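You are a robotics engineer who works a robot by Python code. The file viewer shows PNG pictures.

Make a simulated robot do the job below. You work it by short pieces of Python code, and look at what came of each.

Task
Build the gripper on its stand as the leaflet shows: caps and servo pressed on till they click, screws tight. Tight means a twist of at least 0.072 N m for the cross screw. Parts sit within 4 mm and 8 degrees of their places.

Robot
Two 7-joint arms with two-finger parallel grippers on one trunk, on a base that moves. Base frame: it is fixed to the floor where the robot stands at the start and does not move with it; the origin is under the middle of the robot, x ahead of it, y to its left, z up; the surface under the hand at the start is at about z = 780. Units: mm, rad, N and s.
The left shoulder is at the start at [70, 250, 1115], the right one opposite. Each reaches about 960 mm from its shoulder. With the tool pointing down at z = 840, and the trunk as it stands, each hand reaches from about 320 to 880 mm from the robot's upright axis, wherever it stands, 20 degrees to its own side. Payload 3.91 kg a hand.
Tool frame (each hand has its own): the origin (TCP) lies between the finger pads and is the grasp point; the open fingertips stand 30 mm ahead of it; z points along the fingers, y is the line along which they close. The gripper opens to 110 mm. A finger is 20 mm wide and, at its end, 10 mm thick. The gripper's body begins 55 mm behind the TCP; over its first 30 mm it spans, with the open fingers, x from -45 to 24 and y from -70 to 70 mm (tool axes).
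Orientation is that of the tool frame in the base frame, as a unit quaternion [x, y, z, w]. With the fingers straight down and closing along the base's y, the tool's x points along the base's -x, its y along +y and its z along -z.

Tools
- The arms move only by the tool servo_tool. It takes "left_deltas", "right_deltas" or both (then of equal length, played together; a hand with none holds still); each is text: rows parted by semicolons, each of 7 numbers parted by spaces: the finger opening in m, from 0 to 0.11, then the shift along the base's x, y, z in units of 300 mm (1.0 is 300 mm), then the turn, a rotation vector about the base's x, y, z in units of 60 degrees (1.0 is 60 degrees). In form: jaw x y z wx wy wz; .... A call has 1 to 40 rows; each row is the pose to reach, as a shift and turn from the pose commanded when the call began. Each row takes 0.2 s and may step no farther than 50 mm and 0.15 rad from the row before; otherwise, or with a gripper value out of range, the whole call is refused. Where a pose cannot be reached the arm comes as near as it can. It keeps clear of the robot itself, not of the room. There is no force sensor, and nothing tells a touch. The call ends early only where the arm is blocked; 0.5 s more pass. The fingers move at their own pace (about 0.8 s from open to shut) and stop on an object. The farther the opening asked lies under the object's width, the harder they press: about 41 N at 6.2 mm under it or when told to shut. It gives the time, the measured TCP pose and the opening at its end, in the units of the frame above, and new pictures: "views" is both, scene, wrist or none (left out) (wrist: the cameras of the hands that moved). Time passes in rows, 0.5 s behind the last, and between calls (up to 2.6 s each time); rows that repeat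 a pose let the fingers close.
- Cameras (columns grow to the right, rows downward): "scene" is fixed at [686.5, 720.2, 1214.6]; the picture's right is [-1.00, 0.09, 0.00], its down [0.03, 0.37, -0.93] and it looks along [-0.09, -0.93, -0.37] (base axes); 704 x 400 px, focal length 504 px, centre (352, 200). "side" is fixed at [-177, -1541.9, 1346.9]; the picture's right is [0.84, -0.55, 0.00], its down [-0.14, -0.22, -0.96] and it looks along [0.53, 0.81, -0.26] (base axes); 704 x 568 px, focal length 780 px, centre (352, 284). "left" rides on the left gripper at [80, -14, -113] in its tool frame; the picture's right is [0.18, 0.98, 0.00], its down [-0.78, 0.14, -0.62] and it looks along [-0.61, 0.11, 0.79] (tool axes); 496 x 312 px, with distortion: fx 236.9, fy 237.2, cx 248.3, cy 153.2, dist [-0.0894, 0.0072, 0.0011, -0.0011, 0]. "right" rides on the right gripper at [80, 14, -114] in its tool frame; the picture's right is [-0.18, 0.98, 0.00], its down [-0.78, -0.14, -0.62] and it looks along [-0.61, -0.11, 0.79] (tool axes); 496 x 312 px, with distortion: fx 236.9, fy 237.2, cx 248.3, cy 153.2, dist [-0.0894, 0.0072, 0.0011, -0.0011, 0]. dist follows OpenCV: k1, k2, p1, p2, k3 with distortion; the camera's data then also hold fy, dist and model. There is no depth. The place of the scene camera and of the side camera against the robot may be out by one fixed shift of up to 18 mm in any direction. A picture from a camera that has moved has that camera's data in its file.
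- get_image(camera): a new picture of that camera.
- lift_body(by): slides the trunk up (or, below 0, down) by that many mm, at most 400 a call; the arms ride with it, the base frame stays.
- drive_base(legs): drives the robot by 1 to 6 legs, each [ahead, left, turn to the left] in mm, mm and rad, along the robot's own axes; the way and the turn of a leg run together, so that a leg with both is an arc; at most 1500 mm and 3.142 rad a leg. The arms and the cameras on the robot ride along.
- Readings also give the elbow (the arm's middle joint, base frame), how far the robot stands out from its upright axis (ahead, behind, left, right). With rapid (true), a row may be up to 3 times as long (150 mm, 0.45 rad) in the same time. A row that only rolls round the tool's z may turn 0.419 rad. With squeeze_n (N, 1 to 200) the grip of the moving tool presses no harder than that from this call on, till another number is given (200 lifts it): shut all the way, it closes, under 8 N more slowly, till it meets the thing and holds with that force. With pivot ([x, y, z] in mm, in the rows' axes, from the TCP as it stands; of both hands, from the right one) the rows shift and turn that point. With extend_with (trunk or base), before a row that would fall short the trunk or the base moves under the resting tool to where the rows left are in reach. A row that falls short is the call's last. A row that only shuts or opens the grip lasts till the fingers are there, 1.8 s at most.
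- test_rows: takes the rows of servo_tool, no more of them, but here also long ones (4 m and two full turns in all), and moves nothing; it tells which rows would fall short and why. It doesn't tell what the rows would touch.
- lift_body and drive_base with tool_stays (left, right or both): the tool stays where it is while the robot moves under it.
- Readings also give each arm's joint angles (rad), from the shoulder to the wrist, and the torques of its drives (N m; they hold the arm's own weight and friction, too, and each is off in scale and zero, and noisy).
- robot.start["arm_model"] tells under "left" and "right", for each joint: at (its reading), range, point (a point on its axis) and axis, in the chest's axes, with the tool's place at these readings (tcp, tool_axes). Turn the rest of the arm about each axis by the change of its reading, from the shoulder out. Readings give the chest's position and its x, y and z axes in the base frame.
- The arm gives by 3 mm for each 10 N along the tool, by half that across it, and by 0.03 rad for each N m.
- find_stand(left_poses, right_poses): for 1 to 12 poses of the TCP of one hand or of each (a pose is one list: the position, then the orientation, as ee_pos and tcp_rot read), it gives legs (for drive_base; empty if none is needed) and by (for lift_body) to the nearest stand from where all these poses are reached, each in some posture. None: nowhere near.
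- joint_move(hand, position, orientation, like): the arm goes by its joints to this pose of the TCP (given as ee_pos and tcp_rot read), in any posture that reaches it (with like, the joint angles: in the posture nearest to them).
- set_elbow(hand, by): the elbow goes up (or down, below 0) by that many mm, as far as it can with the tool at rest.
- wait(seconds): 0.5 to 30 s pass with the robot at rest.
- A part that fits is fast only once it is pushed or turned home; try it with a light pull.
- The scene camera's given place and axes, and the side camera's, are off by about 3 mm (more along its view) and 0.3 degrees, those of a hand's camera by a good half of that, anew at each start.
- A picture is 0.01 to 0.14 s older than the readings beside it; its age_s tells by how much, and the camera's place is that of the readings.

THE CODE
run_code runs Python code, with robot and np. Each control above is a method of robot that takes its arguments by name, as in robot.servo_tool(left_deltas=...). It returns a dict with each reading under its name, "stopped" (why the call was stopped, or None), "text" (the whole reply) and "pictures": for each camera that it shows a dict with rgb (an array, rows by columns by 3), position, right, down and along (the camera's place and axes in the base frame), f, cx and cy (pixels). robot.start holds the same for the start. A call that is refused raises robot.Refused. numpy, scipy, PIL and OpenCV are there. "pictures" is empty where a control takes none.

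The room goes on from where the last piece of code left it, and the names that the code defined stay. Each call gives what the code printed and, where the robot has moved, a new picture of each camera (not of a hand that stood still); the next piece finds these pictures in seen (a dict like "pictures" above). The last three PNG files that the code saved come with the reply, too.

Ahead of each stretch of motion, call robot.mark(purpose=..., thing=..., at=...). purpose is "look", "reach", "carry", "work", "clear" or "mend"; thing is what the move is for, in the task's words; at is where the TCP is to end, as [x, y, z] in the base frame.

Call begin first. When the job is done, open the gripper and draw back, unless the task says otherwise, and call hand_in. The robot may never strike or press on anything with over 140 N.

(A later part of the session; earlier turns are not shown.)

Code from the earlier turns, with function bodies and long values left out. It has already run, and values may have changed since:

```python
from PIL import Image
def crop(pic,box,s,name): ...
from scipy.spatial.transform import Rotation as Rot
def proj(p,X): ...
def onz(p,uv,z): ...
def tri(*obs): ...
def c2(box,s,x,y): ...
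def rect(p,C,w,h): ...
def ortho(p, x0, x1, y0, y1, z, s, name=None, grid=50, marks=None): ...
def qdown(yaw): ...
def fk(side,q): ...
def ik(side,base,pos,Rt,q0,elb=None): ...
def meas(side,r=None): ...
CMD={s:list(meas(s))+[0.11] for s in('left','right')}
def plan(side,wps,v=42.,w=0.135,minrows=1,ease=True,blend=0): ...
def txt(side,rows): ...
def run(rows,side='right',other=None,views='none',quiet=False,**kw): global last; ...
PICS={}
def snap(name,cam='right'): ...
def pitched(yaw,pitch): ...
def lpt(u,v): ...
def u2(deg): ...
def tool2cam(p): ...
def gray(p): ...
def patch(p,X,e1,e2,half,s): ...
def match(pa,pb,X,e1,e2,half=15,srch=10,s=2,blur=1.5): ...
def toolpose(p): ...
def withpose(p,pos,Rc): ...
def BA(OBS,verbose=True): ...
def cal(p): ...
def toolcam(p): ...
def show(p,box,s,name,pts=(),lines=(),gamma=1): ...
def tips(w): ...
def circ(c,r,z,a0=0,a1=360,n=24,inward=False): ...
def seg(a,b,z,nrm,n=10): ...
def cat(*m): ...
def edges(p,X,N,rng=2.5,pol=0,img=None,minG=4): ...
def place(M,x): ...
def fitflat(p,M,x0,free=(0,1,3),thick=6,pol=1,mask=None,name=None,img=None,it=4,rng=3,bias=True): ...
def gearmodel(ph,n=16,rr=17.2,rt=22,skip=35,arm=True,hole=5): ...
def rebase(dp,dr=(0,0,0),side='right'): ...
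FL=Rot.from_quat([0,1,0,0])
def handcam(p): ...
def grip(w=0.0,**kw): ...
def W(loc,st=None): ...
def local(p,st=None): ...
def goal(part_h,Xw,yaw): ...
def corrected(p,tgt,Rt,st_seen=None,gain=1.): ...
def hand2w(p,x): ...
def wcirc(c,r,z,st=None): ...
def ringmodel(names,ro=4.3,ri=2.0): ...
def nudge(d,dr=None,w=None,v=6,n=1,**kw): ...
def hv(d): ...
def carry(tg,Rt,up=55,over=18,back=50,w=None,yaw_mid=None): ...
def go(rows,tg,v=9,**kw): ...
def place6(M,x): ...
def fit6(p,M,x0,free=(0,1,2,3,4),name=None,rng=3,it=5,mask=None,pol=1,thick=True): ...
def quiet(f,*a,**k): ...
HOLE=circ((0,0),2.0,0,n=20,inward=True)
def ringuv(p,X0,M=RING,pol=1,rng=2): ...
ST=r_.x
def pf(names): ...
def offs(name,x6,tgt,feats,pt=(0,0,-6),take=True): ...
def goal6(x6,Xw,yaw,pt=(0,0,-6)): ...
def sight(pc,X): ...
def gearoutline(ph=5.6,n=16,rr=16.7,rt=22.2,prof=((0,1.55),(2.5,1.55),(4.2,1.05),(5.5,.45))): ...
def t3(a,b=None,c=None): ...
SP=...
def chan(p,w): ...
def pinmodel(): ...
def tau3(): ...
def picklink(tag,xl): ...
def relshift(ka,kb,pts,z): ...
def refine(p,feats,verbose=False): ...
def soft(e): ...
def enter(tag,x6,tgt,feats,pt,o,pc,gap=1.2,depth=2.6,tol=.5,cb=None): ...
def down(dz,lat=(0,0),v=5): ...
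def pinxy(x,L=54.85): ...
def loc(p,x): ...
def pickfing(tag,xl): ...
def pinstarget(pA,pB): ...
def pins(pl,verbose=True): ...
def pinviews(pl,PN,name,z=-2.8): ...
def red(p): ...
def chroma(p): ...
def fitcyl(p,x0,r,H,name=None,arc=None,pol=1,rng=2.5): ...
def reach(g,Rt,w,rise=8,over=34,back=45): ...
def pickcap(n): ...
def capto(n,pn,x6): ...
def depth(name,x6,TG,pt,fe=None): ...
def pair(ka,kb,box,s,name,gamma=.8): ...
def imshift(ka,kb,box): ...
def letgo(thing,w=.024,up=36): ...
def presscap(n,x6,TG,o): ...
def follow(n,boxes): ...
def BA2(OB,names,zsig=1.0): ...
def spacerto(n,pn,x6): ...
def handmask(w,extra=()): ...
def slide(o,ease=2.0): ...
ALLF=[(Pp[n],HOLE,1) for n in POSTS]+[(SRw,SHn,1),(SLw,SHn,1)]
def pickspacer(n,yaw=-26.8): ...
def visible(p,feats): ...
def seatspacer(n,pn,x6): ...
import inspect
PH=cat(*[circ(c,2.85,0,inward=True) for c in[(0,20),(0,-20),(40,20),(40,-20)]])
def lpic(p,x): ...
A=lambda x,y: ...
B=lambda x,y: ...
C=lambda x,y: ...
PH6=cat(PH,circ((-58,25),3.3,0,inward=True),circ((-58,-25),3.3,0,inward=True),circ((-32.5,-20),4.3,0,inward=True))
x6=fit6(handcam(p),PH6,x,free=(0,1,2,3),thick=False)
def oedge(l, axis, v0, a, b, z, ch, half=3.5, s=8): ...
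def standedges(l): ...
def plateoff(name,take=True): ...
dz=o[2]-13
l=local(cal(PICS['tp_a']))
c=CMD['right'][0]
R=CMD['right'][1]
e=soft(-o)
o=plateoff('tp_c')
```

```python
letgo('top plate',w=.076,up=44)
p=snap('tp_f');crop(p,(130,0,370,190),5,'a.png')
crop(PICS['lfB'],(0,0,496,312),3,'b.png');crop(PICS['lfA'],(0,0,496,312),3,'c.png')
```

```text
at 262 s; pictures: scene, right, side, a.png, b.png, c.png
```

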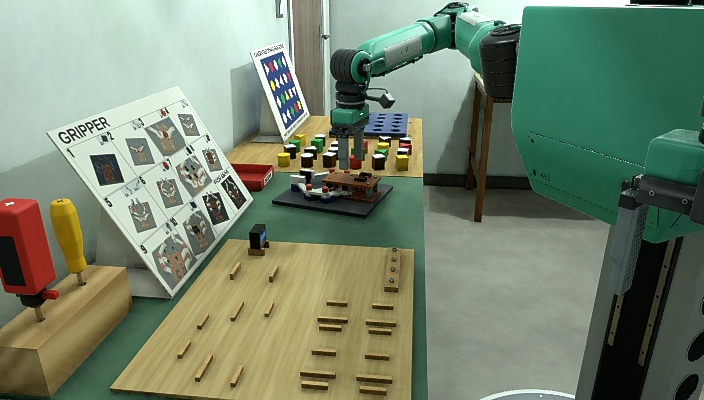

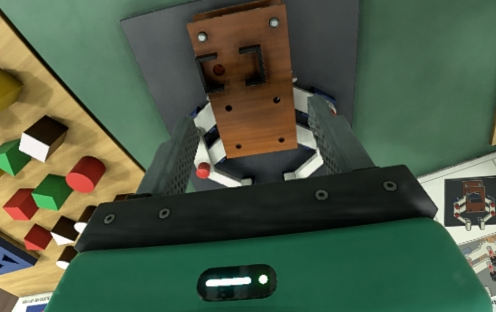

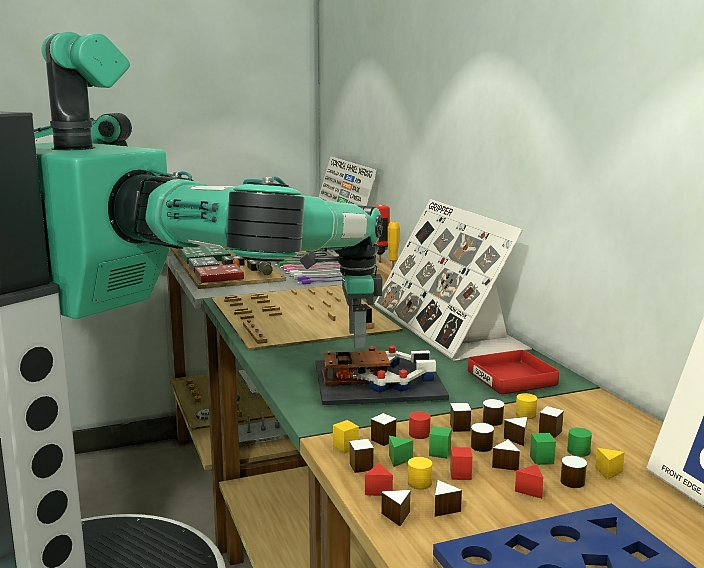

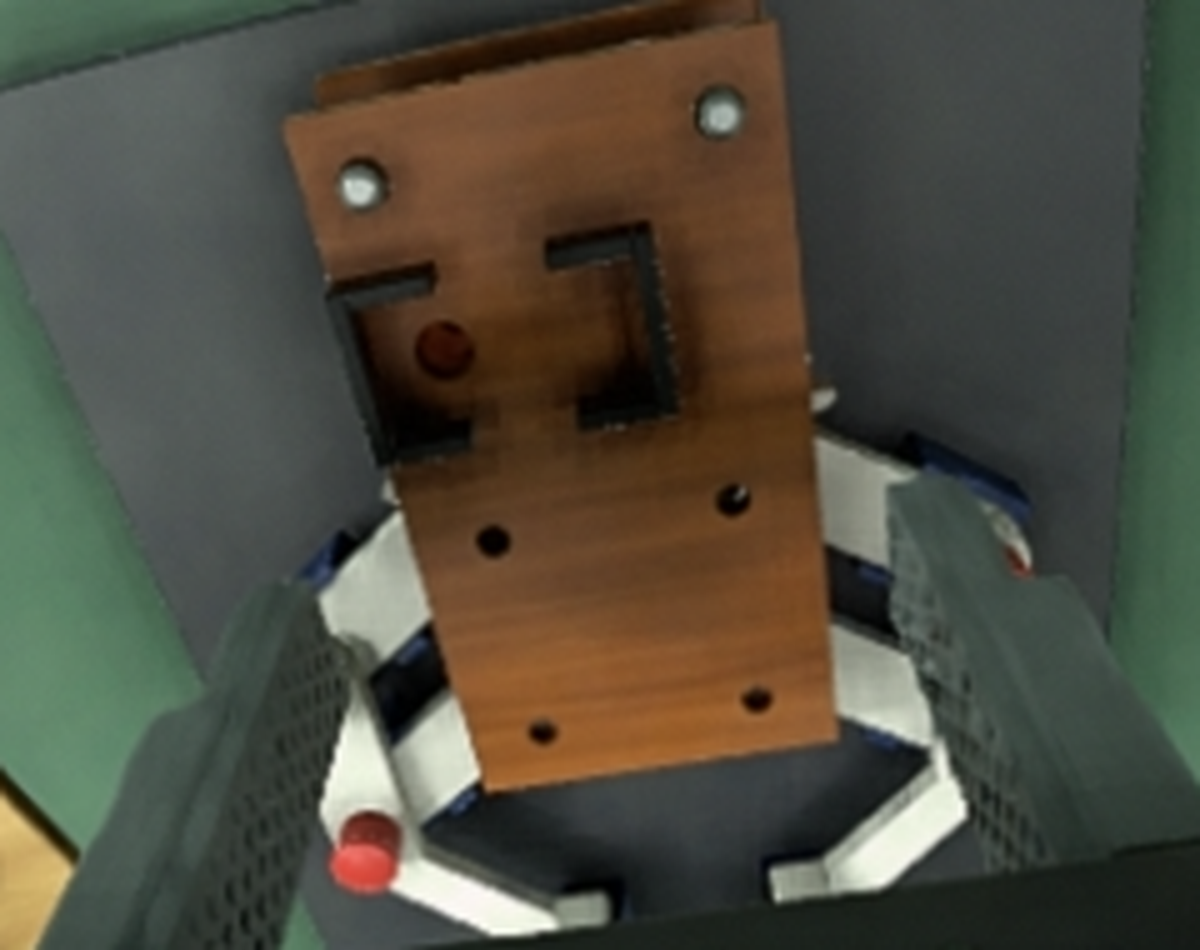

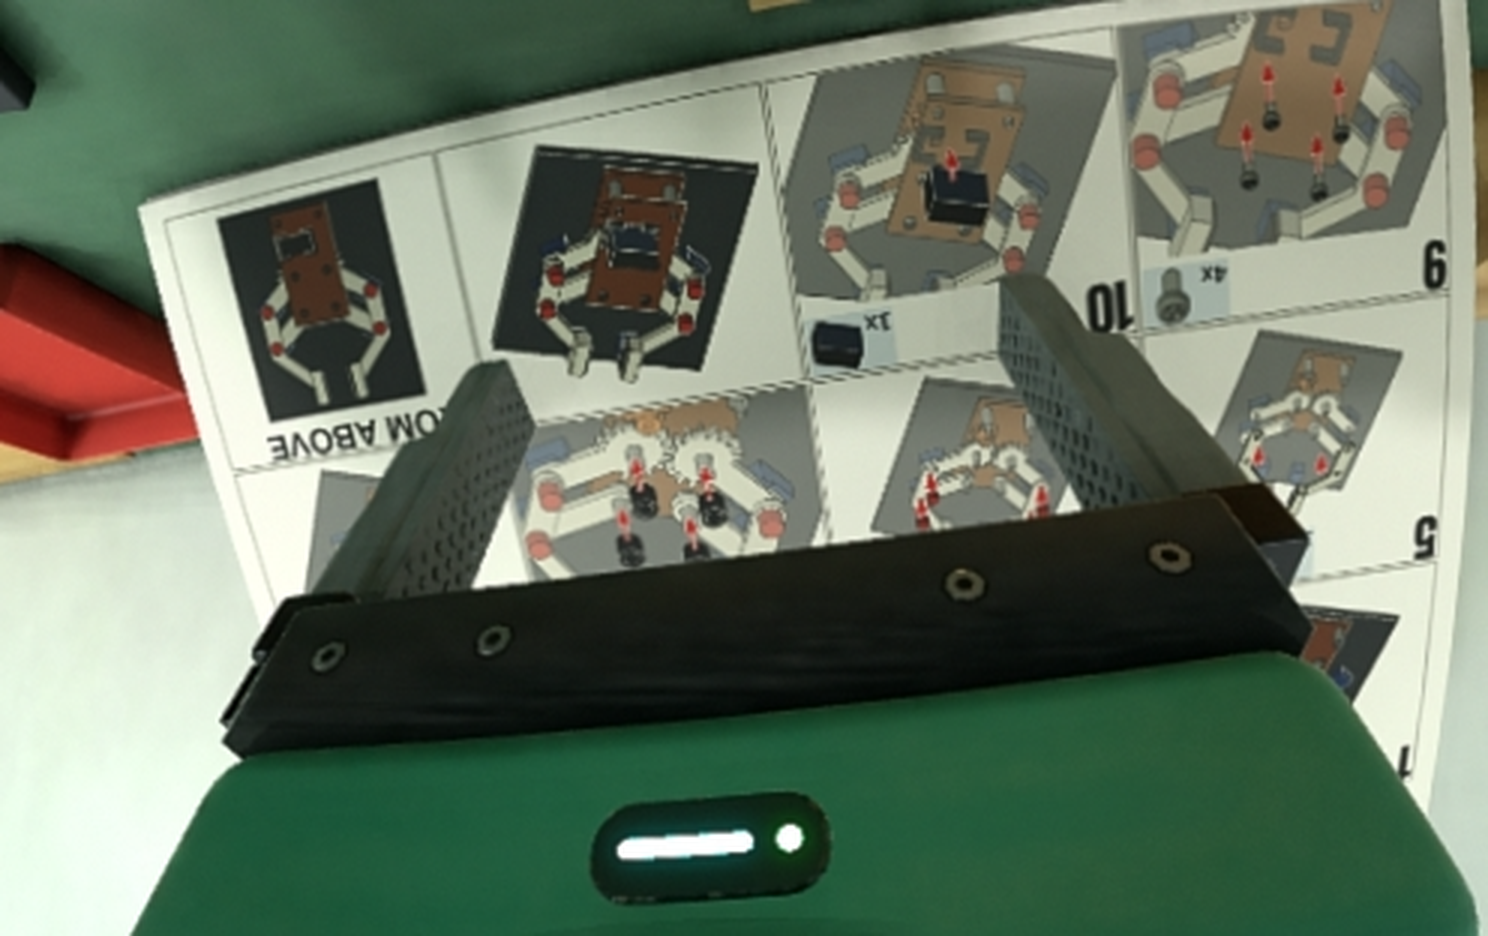

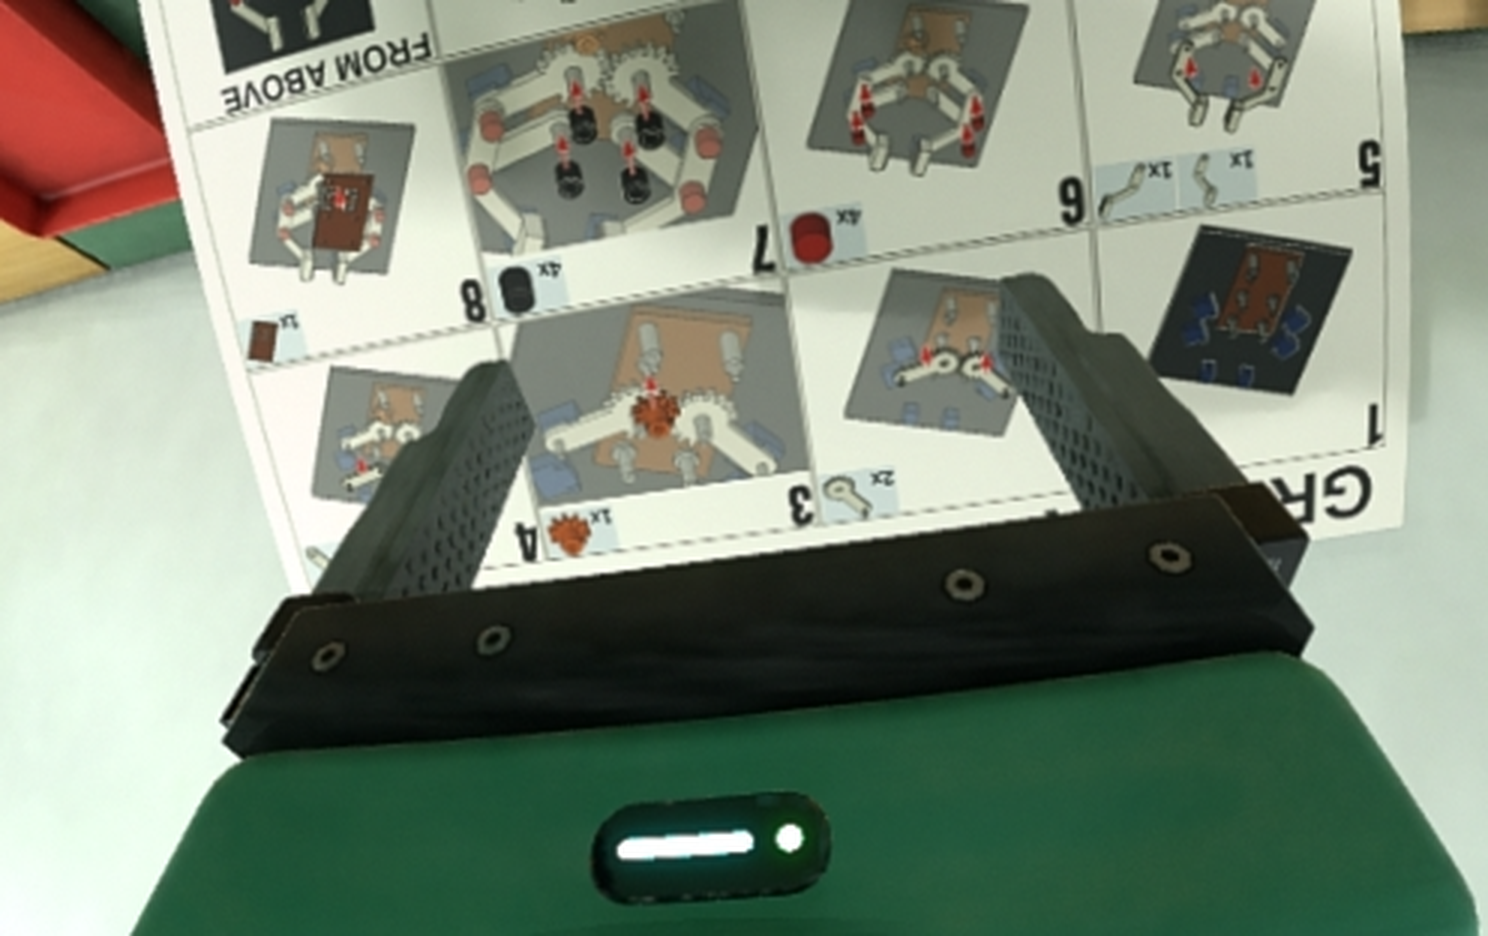

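```python
best=[]
for n,p in PICS.items():
    if n in('S','D'):continue
    try: pc=cal(p)
    except Exception: continue
    for k in('sc1','sc2','sc3','sc4'):
        X=SP[k][0];v=X-pc['position'];uv=proj(pc,X)[0]
        if v@pc['along']>0 and 15<uv[0]<480 and 15<uv[1]<170 and np.linalg.norm(v)<230: best.append((n,k,uv.round(0),np.linalg.norm(v).round(0),np.degrees(np.arccos(-v[2]/np.linalg.norm(v))).round(0)))
for b in best:print(b)
ps=robot.get_image(camera='scene')['pictures']['scene'];pd_=robot.get_image(camera='side')['pictures']['side']
crop(ps,(0,185,150,400),6,'a.png');crop(pd_,(340,190,420,300),10,'b.png')
crop(PICS['lfB'],(372,78,412,112),20,'c.png')
```

```text
('cap4d', 'sc3', array([280.,  22.]), np.float64(133.0), np.float64(11.0))
('cap4d', 'sc4', array([218.,  53.]), np.float64(136.0), np.float64(16.0))
('cap4c', 'sc3', array([281.,  22.]), np.float64(134.0), np.float64(11.0))
('cap4c', 'sc4', array([220.,  52.]), np.float64(137.0), np.float64(16.0))
('cap3d', 'sc2', array([275.,  24.]), np.float64(132.0), np.float64(10.0))
('cap3d', 'sc3', array([213.,  55.]), np.float64(136.0), np.float64(17.0))
('cap3d', 'sc4', array([159.,  82.]), np.float64(148.0), np.float64(29.0))
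('cap3c', 'sc2', array([276.,  24.]), np.float64(132.0), np.float64(11.0))
('cap3c', 'sc3', array([213.,  55.]), np.float64(135.0), np.float64(17.0))
('cap3c', 'sc4', array([160.,  83.]), np.float64(148.0), np.float64(29.0))
('cap2d', 'sc1', array([271.,  25.]), np.float64(131.0), np.float64(10.0))
('cap2d', 'sc2', array([208.,  56.]), np.float64(135.0), np.float64(18.0))
('cap2d', 'sc3', array([155.,  84.]), np.float64(149.0), np.float64(30.0))
('cap2d', 'sc4', array([110., 109.]), np.float64(168.0), np.float64(40.0))
('cap2c', 'sc1', array([271.,  24.]), np.float64(131.0), np.float64(10.0))
('cap2c', 'sc2', array([208.,  55.]), np.float64(136.0), np.float64(18.0))
('cap2c', 'sc3', array([155.,  83.]), np.float64(149.0), np.float64(30.0))
('cap2c', 'sc4', array([111., 107.]), np.float64(169.0), np.float64(40.0))
('cap1d', 'sc1', array([204.,  58.]), np.float64(139.0), np.float64(19.0))
('cap1d', 'sc2', array([152.,  86.]), np.float64(153.0), np.float64(31.0))
('cap1d', 'sc3', array([109., 109.]), np.float64(173.0), np.float64(40.0))
('cap1d', 'sc4', array([ 73., 130.]), np.float64(197.0), np.float64(48.0))
('cap1c', 'sc1', array([204.,  57.]), np.float64(138.0), np.float64(19.0))
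('cap1c', 'sc2', array([152.,  85.]), np.float64(152.0), np.float64(30.0))
('cap1c', 'sc3', array([108., 109.]), np.float64(173.0), np.float64(40.0))
('cap1c', 'sc4', array([ 72., 129.]), np.float64(197.0), np.float64(48.0))
('sp2d', 'sc4', array([57., 36.]), np.float64(174.0), np.float64(39.0))
('sp2c', 'sc4', array([59., 34.]), np.float64(175.0), np.float64(38.0))
('sp1d', 'sc3', array([53., 38.]), np.float64(177.0), np.float64(40.0))
('sp1d', 'sc4', array([18., 68.]), np.float64(202.0), np.float64(47.0))
('sp1c', 'sc3', array([49., 38.]), np.float64(176.0), np.float64(40.0))
at 262 s; pictures: a.png, b.png, c.png
```

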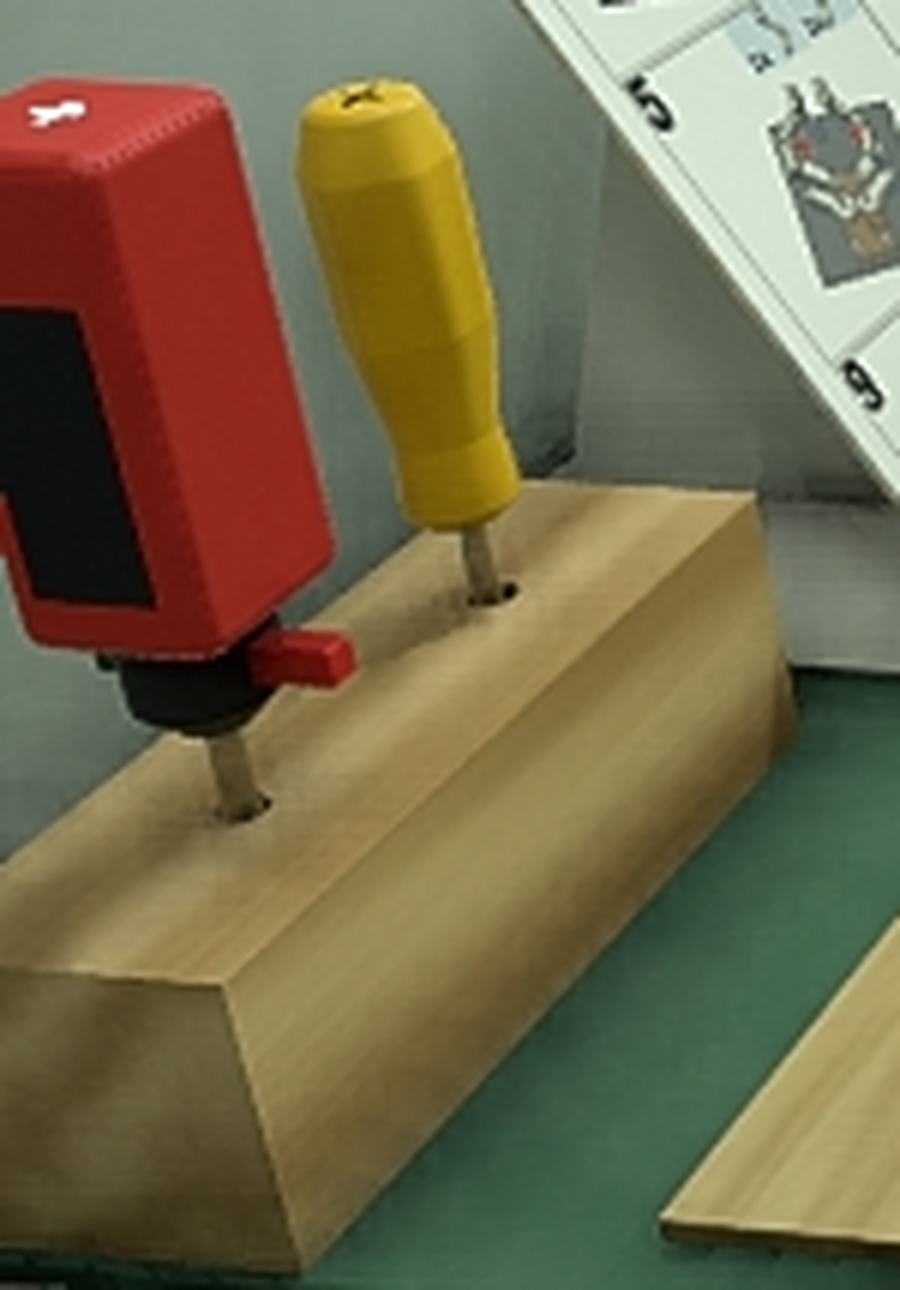

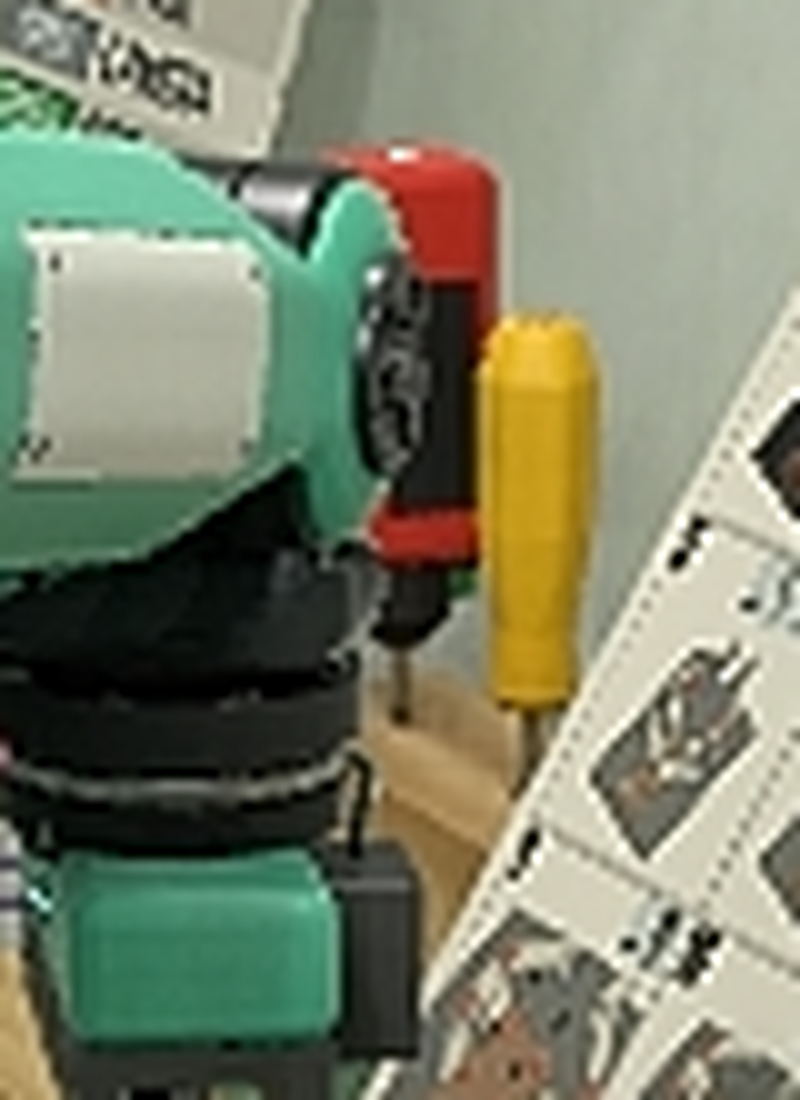

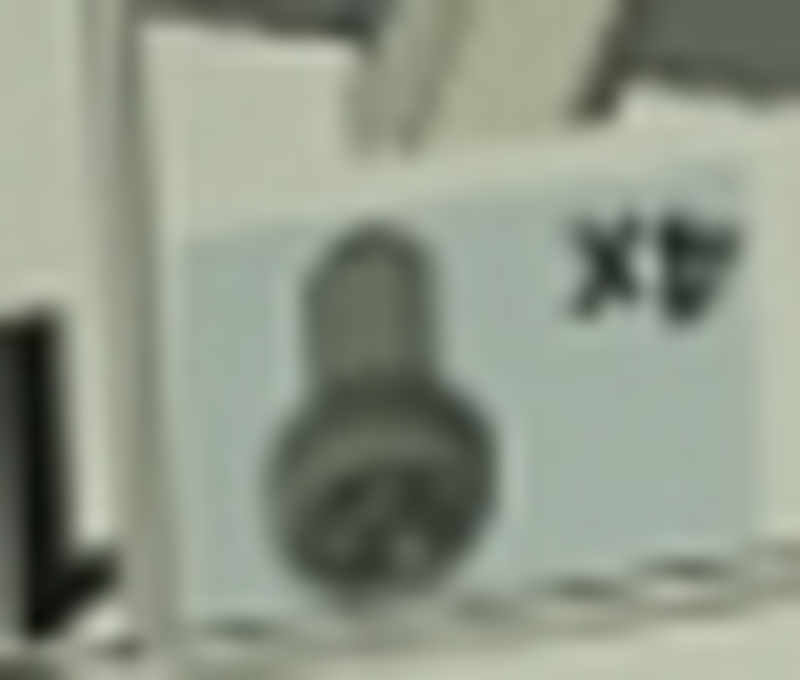

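```python
def tile(items,s,half,name,cols=4,gamma=.8):
    ims=[]
    for p,X in items:
        uv=proj(p,X)[0].round().astype(int);a=(255*(p['rgb']/255.)**gamma).astype(np.uint8)
        ims.append(Image.fromarray(a).crop((uv[0]-half,uv[1]-half,uv[0]+half,uv[1]+half)).resize((2*half*s,2*half*s),Image.BICUBIC))
    w=2*half*s;im=Image.new('RGB',(w*cols,w*((len(ims)+cols-1)//cols)))
    for i,a in enumerate(ims):im.paste(a,(w*(i%cols),w*(i//cols)))
    im.save(name)
it=[('cap2d','sc1'),('cap2d','sc2'),('cap2d','sc3'),('cap2d','sc4'),('cap3d','sc2'),('cap4d','sc3'),('cap4d','sc4'),('cap1d','sc4')]
tile([(cal(PICS[n]),SP[k][0]) for n,k in it],12,15,'a.png')
crop(PICS['cap2d'],(80,0,320,140),6,'b.png')
crop(ps,(375,240,415,300),16,'c.png')
```

```text
at 262 s; pictures: a.png, b.png, c.png
```

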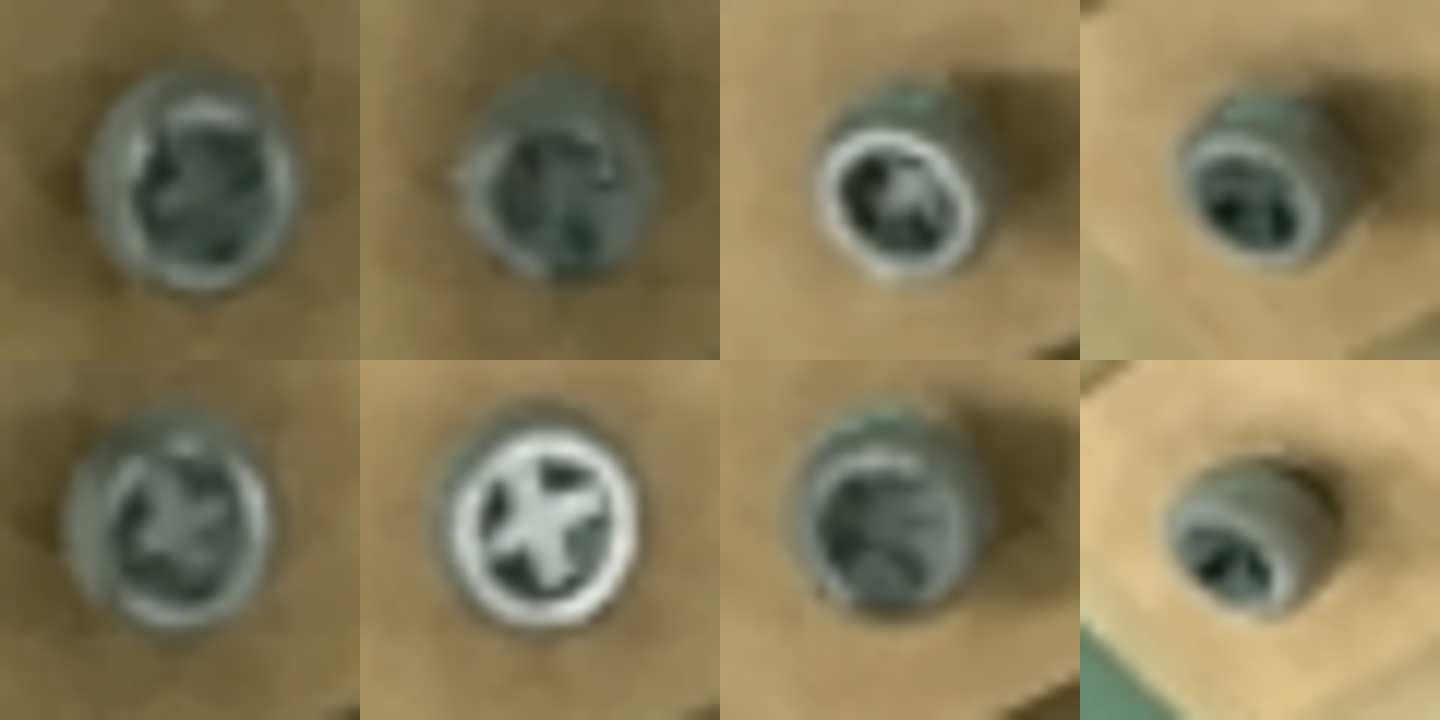

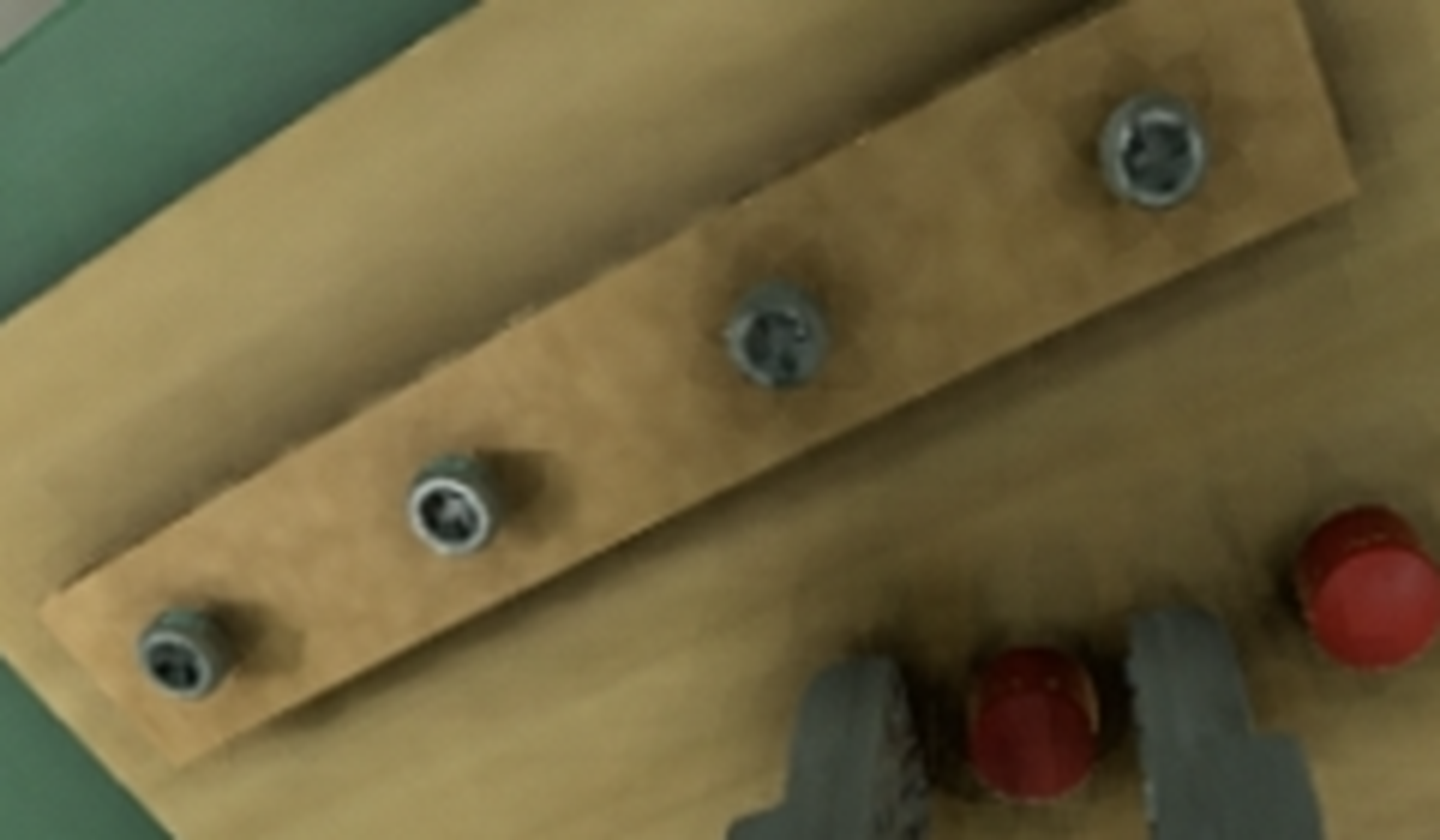

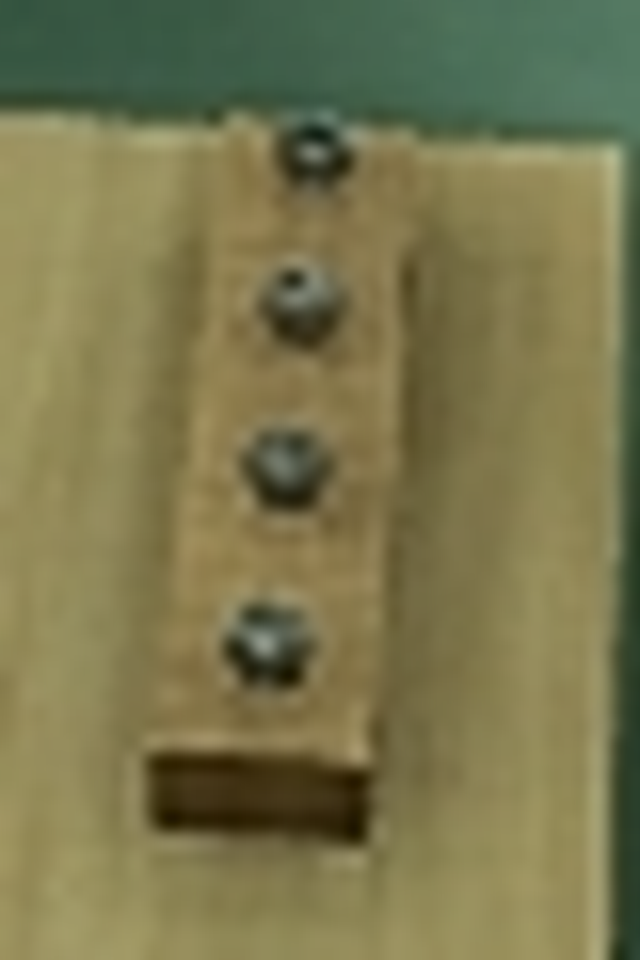

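```python
names=['cap1d','cap2d','cap3d','cap4d','cap1c','cap2c','cap3c','cap4c']
p2=cal(PICS['cap2d']);Cc=lambda x,y:c2((80,0),6,x,y)
for z in(796,797,798):
    cs=[onz(p2,Cc(*a),z) for a in[(38,607),(177,768),(1358,192)]];print(z,np.round(cs,1).tolist(),np.linalg.norm(cs[0]-cs[1]),np.linalg.norm(cs[2]-cs[1]))
cs=[onz(p2,Cc(*a),797) for a in[(38,607),(177,768),(1358,192)]]
ex,ey=np.array([1.,0,0]),np.array([0,1.,0])
allp=['cap1d','cap3d','cap4d','cap4c','cap1c','cap3c','sp2d','sp2c','sp1d','pd','ph']
for X in cs+[SP[k][0] for k in('sc1','sc2','sc3','sc4')]:
    obs=[(p2,proj(p2,X)[0])]
    for n in allp:
        q=cal(PICS[n]);uv=proj(q,X)[0]
        if 15<uv[0]<480 and 12<uv[1]<160:
            m,s=match(p2,q,X,ex,ey,half=5,srch=3,s=4,blur=.4)
            if m is not None and s>.75:obs.append((q,m))
    if len(obs)>1:print(X.round(1),tri(*obs))
ims=[ortho(cal(PICS[n]),515,575,-110,40,797,9,grid=10) for n in('cap2d','cap1d')]
im=Image.new('RGB',(ims[0].width,ims[0].height*2));im.paste(ims[0],(0,0));im.paste(ims[1],(0,ims[0].height));im.save('a.png')
crop(PICS['tp_f'],(150,105,210,165),16,'b.png');crop(PICS['sp4_f'],(195,90,310,160),12,'c.png')
```

```text
796 [[520.2, -100.8, 796.0], [541.6, -106.4, 796.0], [571.0, 29.3, 796.0]] 22.158929749026782 138.86197593372017
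797 [[520.3, -99.9, 797.0], [541.5, -105.5, 797.0], [570.7, 29.2, 797.0]] 21.99429907472355 137.83029520762116
798 [[520.3, -99.0, 798.0], [541.5, -104.5, 798.0], [570.5, 29.2, 798.0]] 21.829668400420317 136.79861448152218
[520.3 -99.9 797. ] (array([519.41, -99.9 , 796.78]), [1.45, 0.54, 0.8, 1.02, 1.07, 0.82, 0.39, 0.83, 0.96])
[ 541.5 -105.5  797. ] (array([ 541.14, -105.63,  795.62]), [1.38, 0.08, 0.92, 0.67, 0.98, 0.17, 0.73, 0.6, 1.46])
[570.7  29.2 797. ] (array([570.37,  29.21, 797.85]), [0.27, 0.17, 0.08])
[548.9 -18.6 801.8] (array([548.16, -17.32, 805.87]), [0.4, 0.22, 0.15])
[541.3 -53.6 801.6] (array([540.52, -52.73, 803.21]), [1.32, 0.19, 0.64, 0.28, 0.68, 0.44])
[533.9 -88.3 801.4] (array([533.08, -86.97, 802.88]), [1.39, 0.21, 0.78, 0.81, 0.34, 1.04, 0.82, 0.2])
at 262 s; pictures: a.png, b.png, c.png
```

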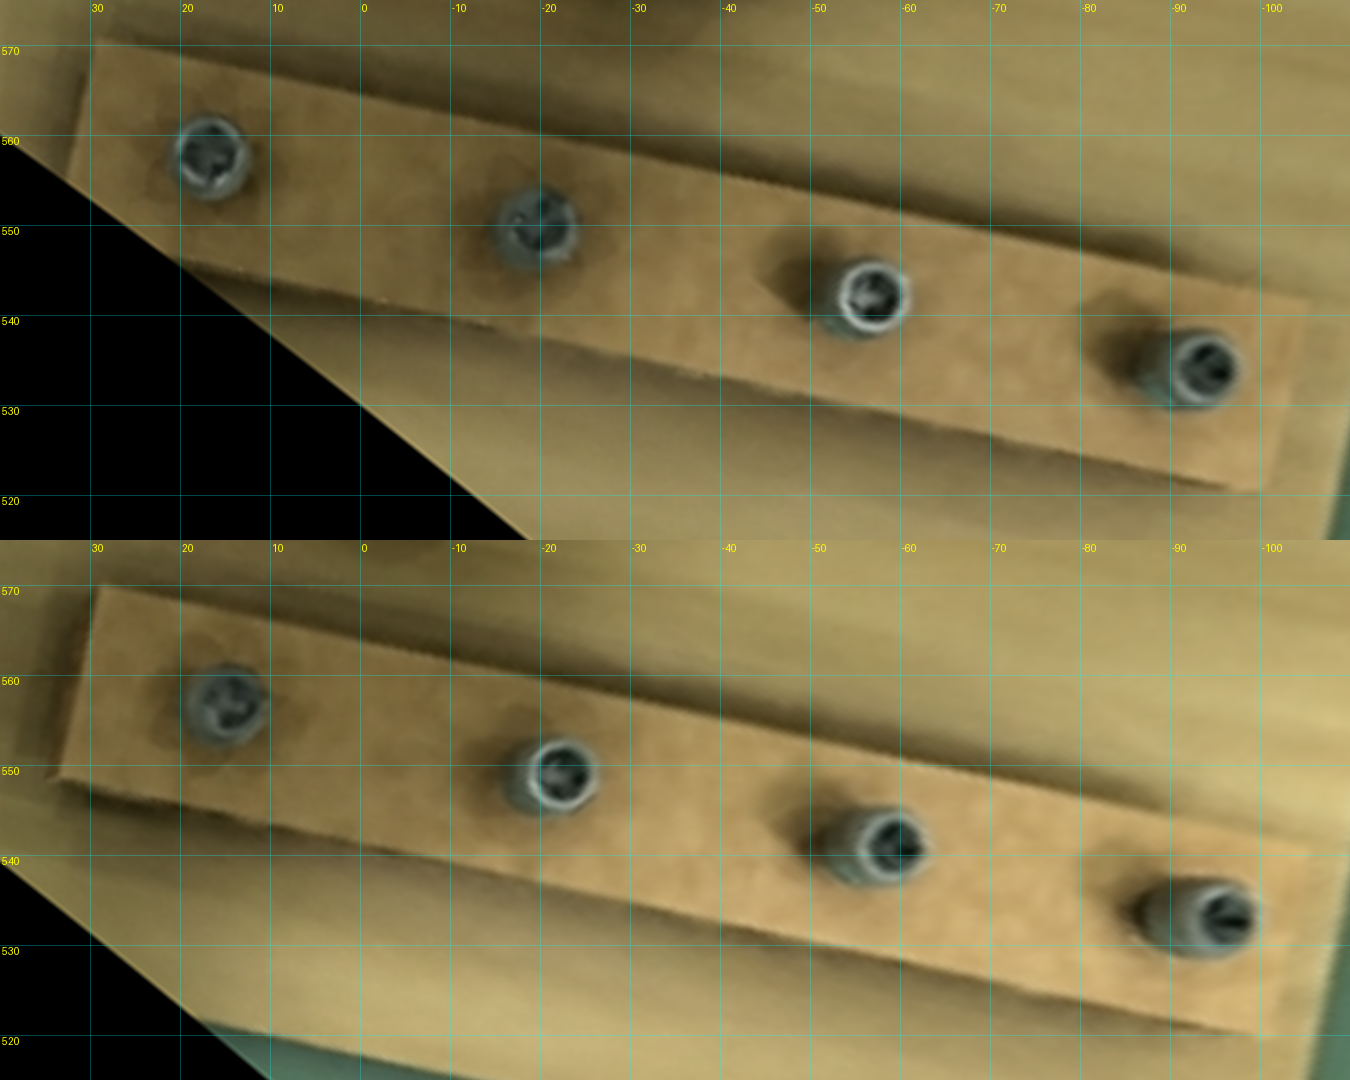

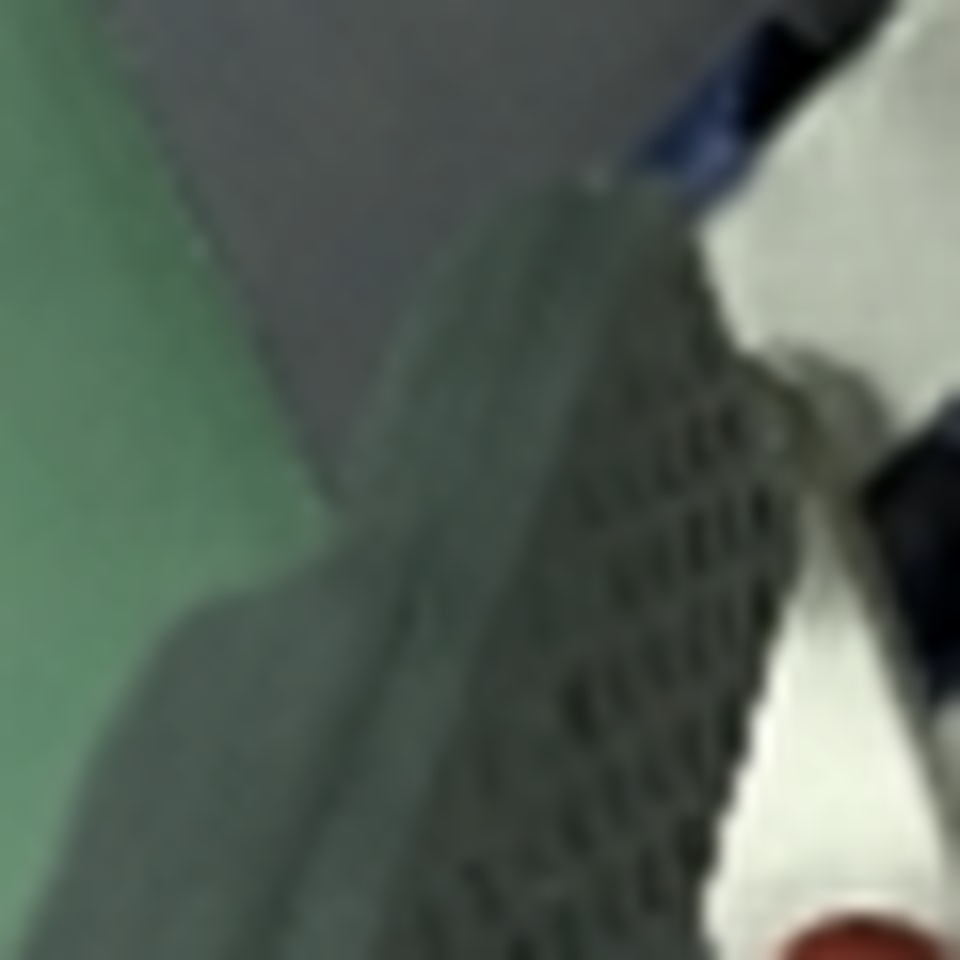

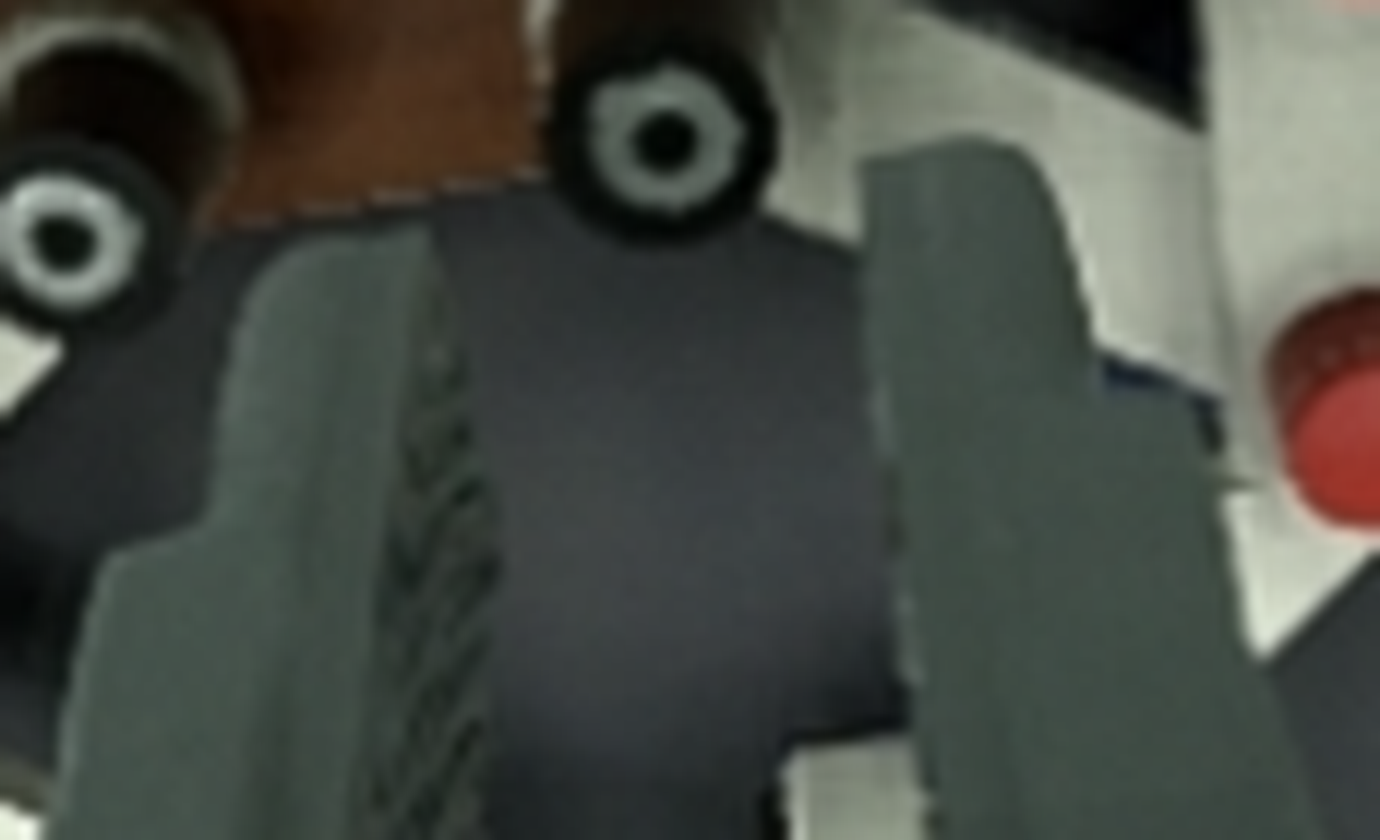

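```python
l=local(cal(PICS['tp_f']));e=standedges(l);print(e)
sh=np.array([np.nanmean([e[3]+79.95,e[4]+69.55]),np.nanmean([e[0]-98.6,.5*(e[1]+e[2])+97.9]),0])
PH5=cat(PH,circ((-32.5,-20),4.3,0,inward=True))
x=fit6(l,PH5,[0,0,6,0,0,0],free=(0,1,2,3),thick=False);print(x[:3]-sh)
x=fit6(l,PH5,[0,0,6,0,0,0],free=(0,1,3),thick=False,name='a.png');print(x[:3]-sh)
for s in(1,-1):
    print(fitflat(l,circ((0,0),2,0),[-57.9,24.9*s,11.4,0],free=(0,1),thick=0,name='b.png' if s>0 else 'c.png')[:3]-sh)
print(HOLE[0][:2],HOLE[1][:2],[f[2] for f in ALLF])
```

```text
[ 98.74 -97.86 -97.94 -79.98 -69.55 -36.57]
fit6 [ 0.23 -0.11  5.69 -0.18  0.    0.  ] n 118 rms 0.31 bias 0.15
[ 0.25 -0.18  5.69]
fit6 [ 0.06 -0.1   6.   -0.2   0.    0.  ] n 117 rms 0.32 bias 0.16
[ 0.07 -0.17  6.  ]
fit [-57.79  25.07  11.4    0.  ] n 21 rms 0.40 bias -0.39
[-57.78  25.    11.4 ]
fit [-57.9  -24.68  11.4    0.  ] n 24 rms 0.32 bias -0.23
[-57.88 -24.75  11.4 ]
[[2.   0.   0.  ]
 [1.9  0.62 0.  ]] [[-1.   -0.   -0.  ]
 [-0.95 -0.31 -0.  ]] [1, 1, 1, 1, 1, 1]
at 262 s; pictures: a.png, b.png, c.png
```

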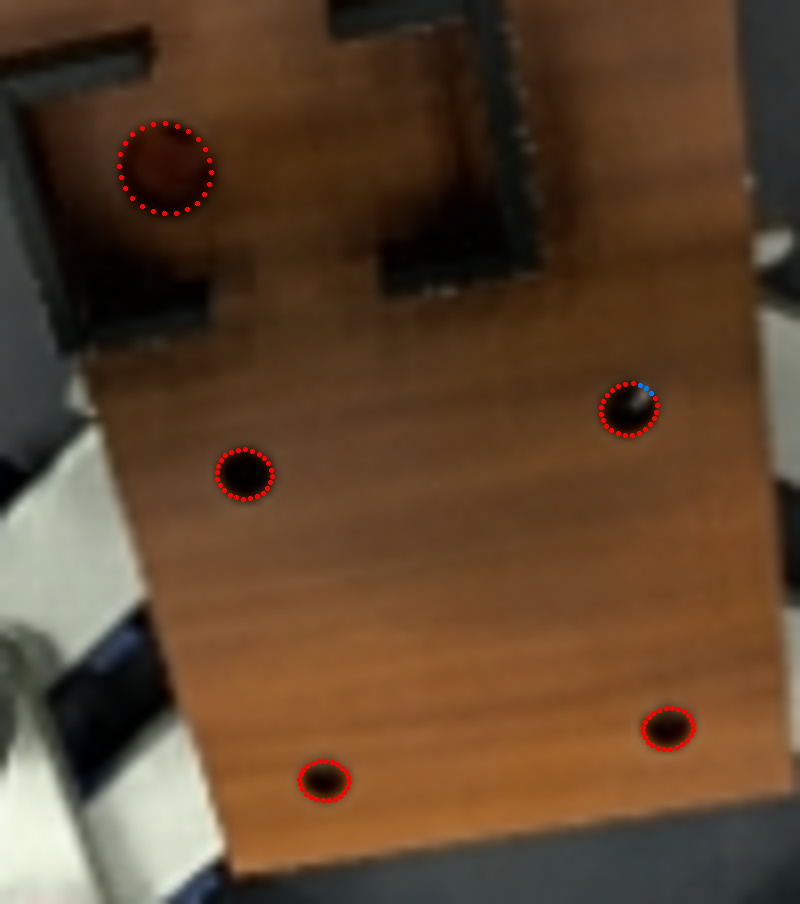

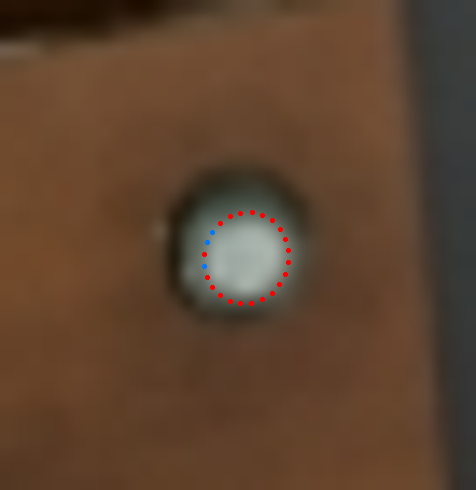

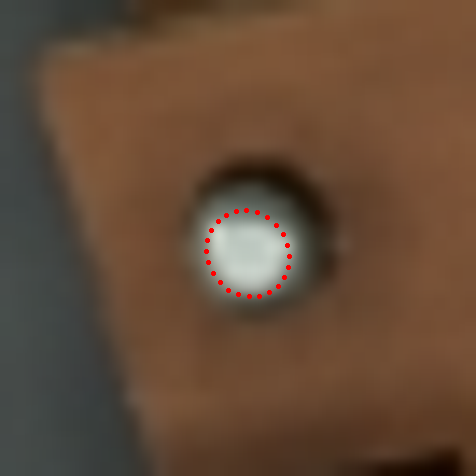

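```python
PLW=np.array([*W([.1,-.17,6]),ST[3]-.2])
PHM=circ((0,0),2.8,0,inward=True);SHM=circ((0,0),4.3,0,inward=True);PTM=circ((0,0),2.1,0)
HL={k:W([*v[:2],0],PLW) for k,v in {'GL':(0,20),'GR':(0,-20),'LL':(40,20),'LR':(40,-20)}.items()}
FH={k:(v,PHM,1) for k,v in HL.items()}
FO=[(W([-32.5,-20,0],PLW),SHM,1),(W([-57.85,24.95,11.4]),PTM,1),(W([-57.85,-24.8,11.4]),PTM,1)]
SCS={'sc1':(557.2,17.3),'sc2':(549.2,-17.8),'sc3':(541.5,-53.),'sc4':(533.7,-88.)}
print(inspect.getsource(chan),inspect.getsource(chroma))
yaw=-26.8;n='sc4'
g=np.array([*SCS[n],828.6])-.6*u2(yaw+90)+[1.0,0,0]
robot.mark(purpose='reach',thing='screw',at=g.tolist())
reach(g+[0,0,8],qdown(yaw),.018,rise=0,over=24)
p=snap(n+'h');print(toolpose(p)[0]);crop(p,(215,75,290,140),14,'a.png')
```

```text
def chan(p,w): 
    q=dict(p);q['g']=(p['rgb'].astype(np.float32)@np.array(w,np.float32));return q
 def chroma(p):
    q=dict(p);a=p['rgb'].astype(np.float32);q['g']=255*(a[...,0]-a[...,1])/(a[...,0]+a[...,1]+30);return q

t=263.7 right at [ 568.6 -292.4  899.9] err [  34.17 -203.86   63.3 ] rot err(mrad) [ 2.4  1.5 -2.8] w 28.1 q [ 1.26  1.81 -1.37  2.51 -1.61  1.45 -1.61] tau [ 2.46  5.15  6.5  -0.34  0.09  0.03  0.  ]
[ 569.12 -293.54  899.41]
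at 264 s; pictures: scene, right, side, a.png
```

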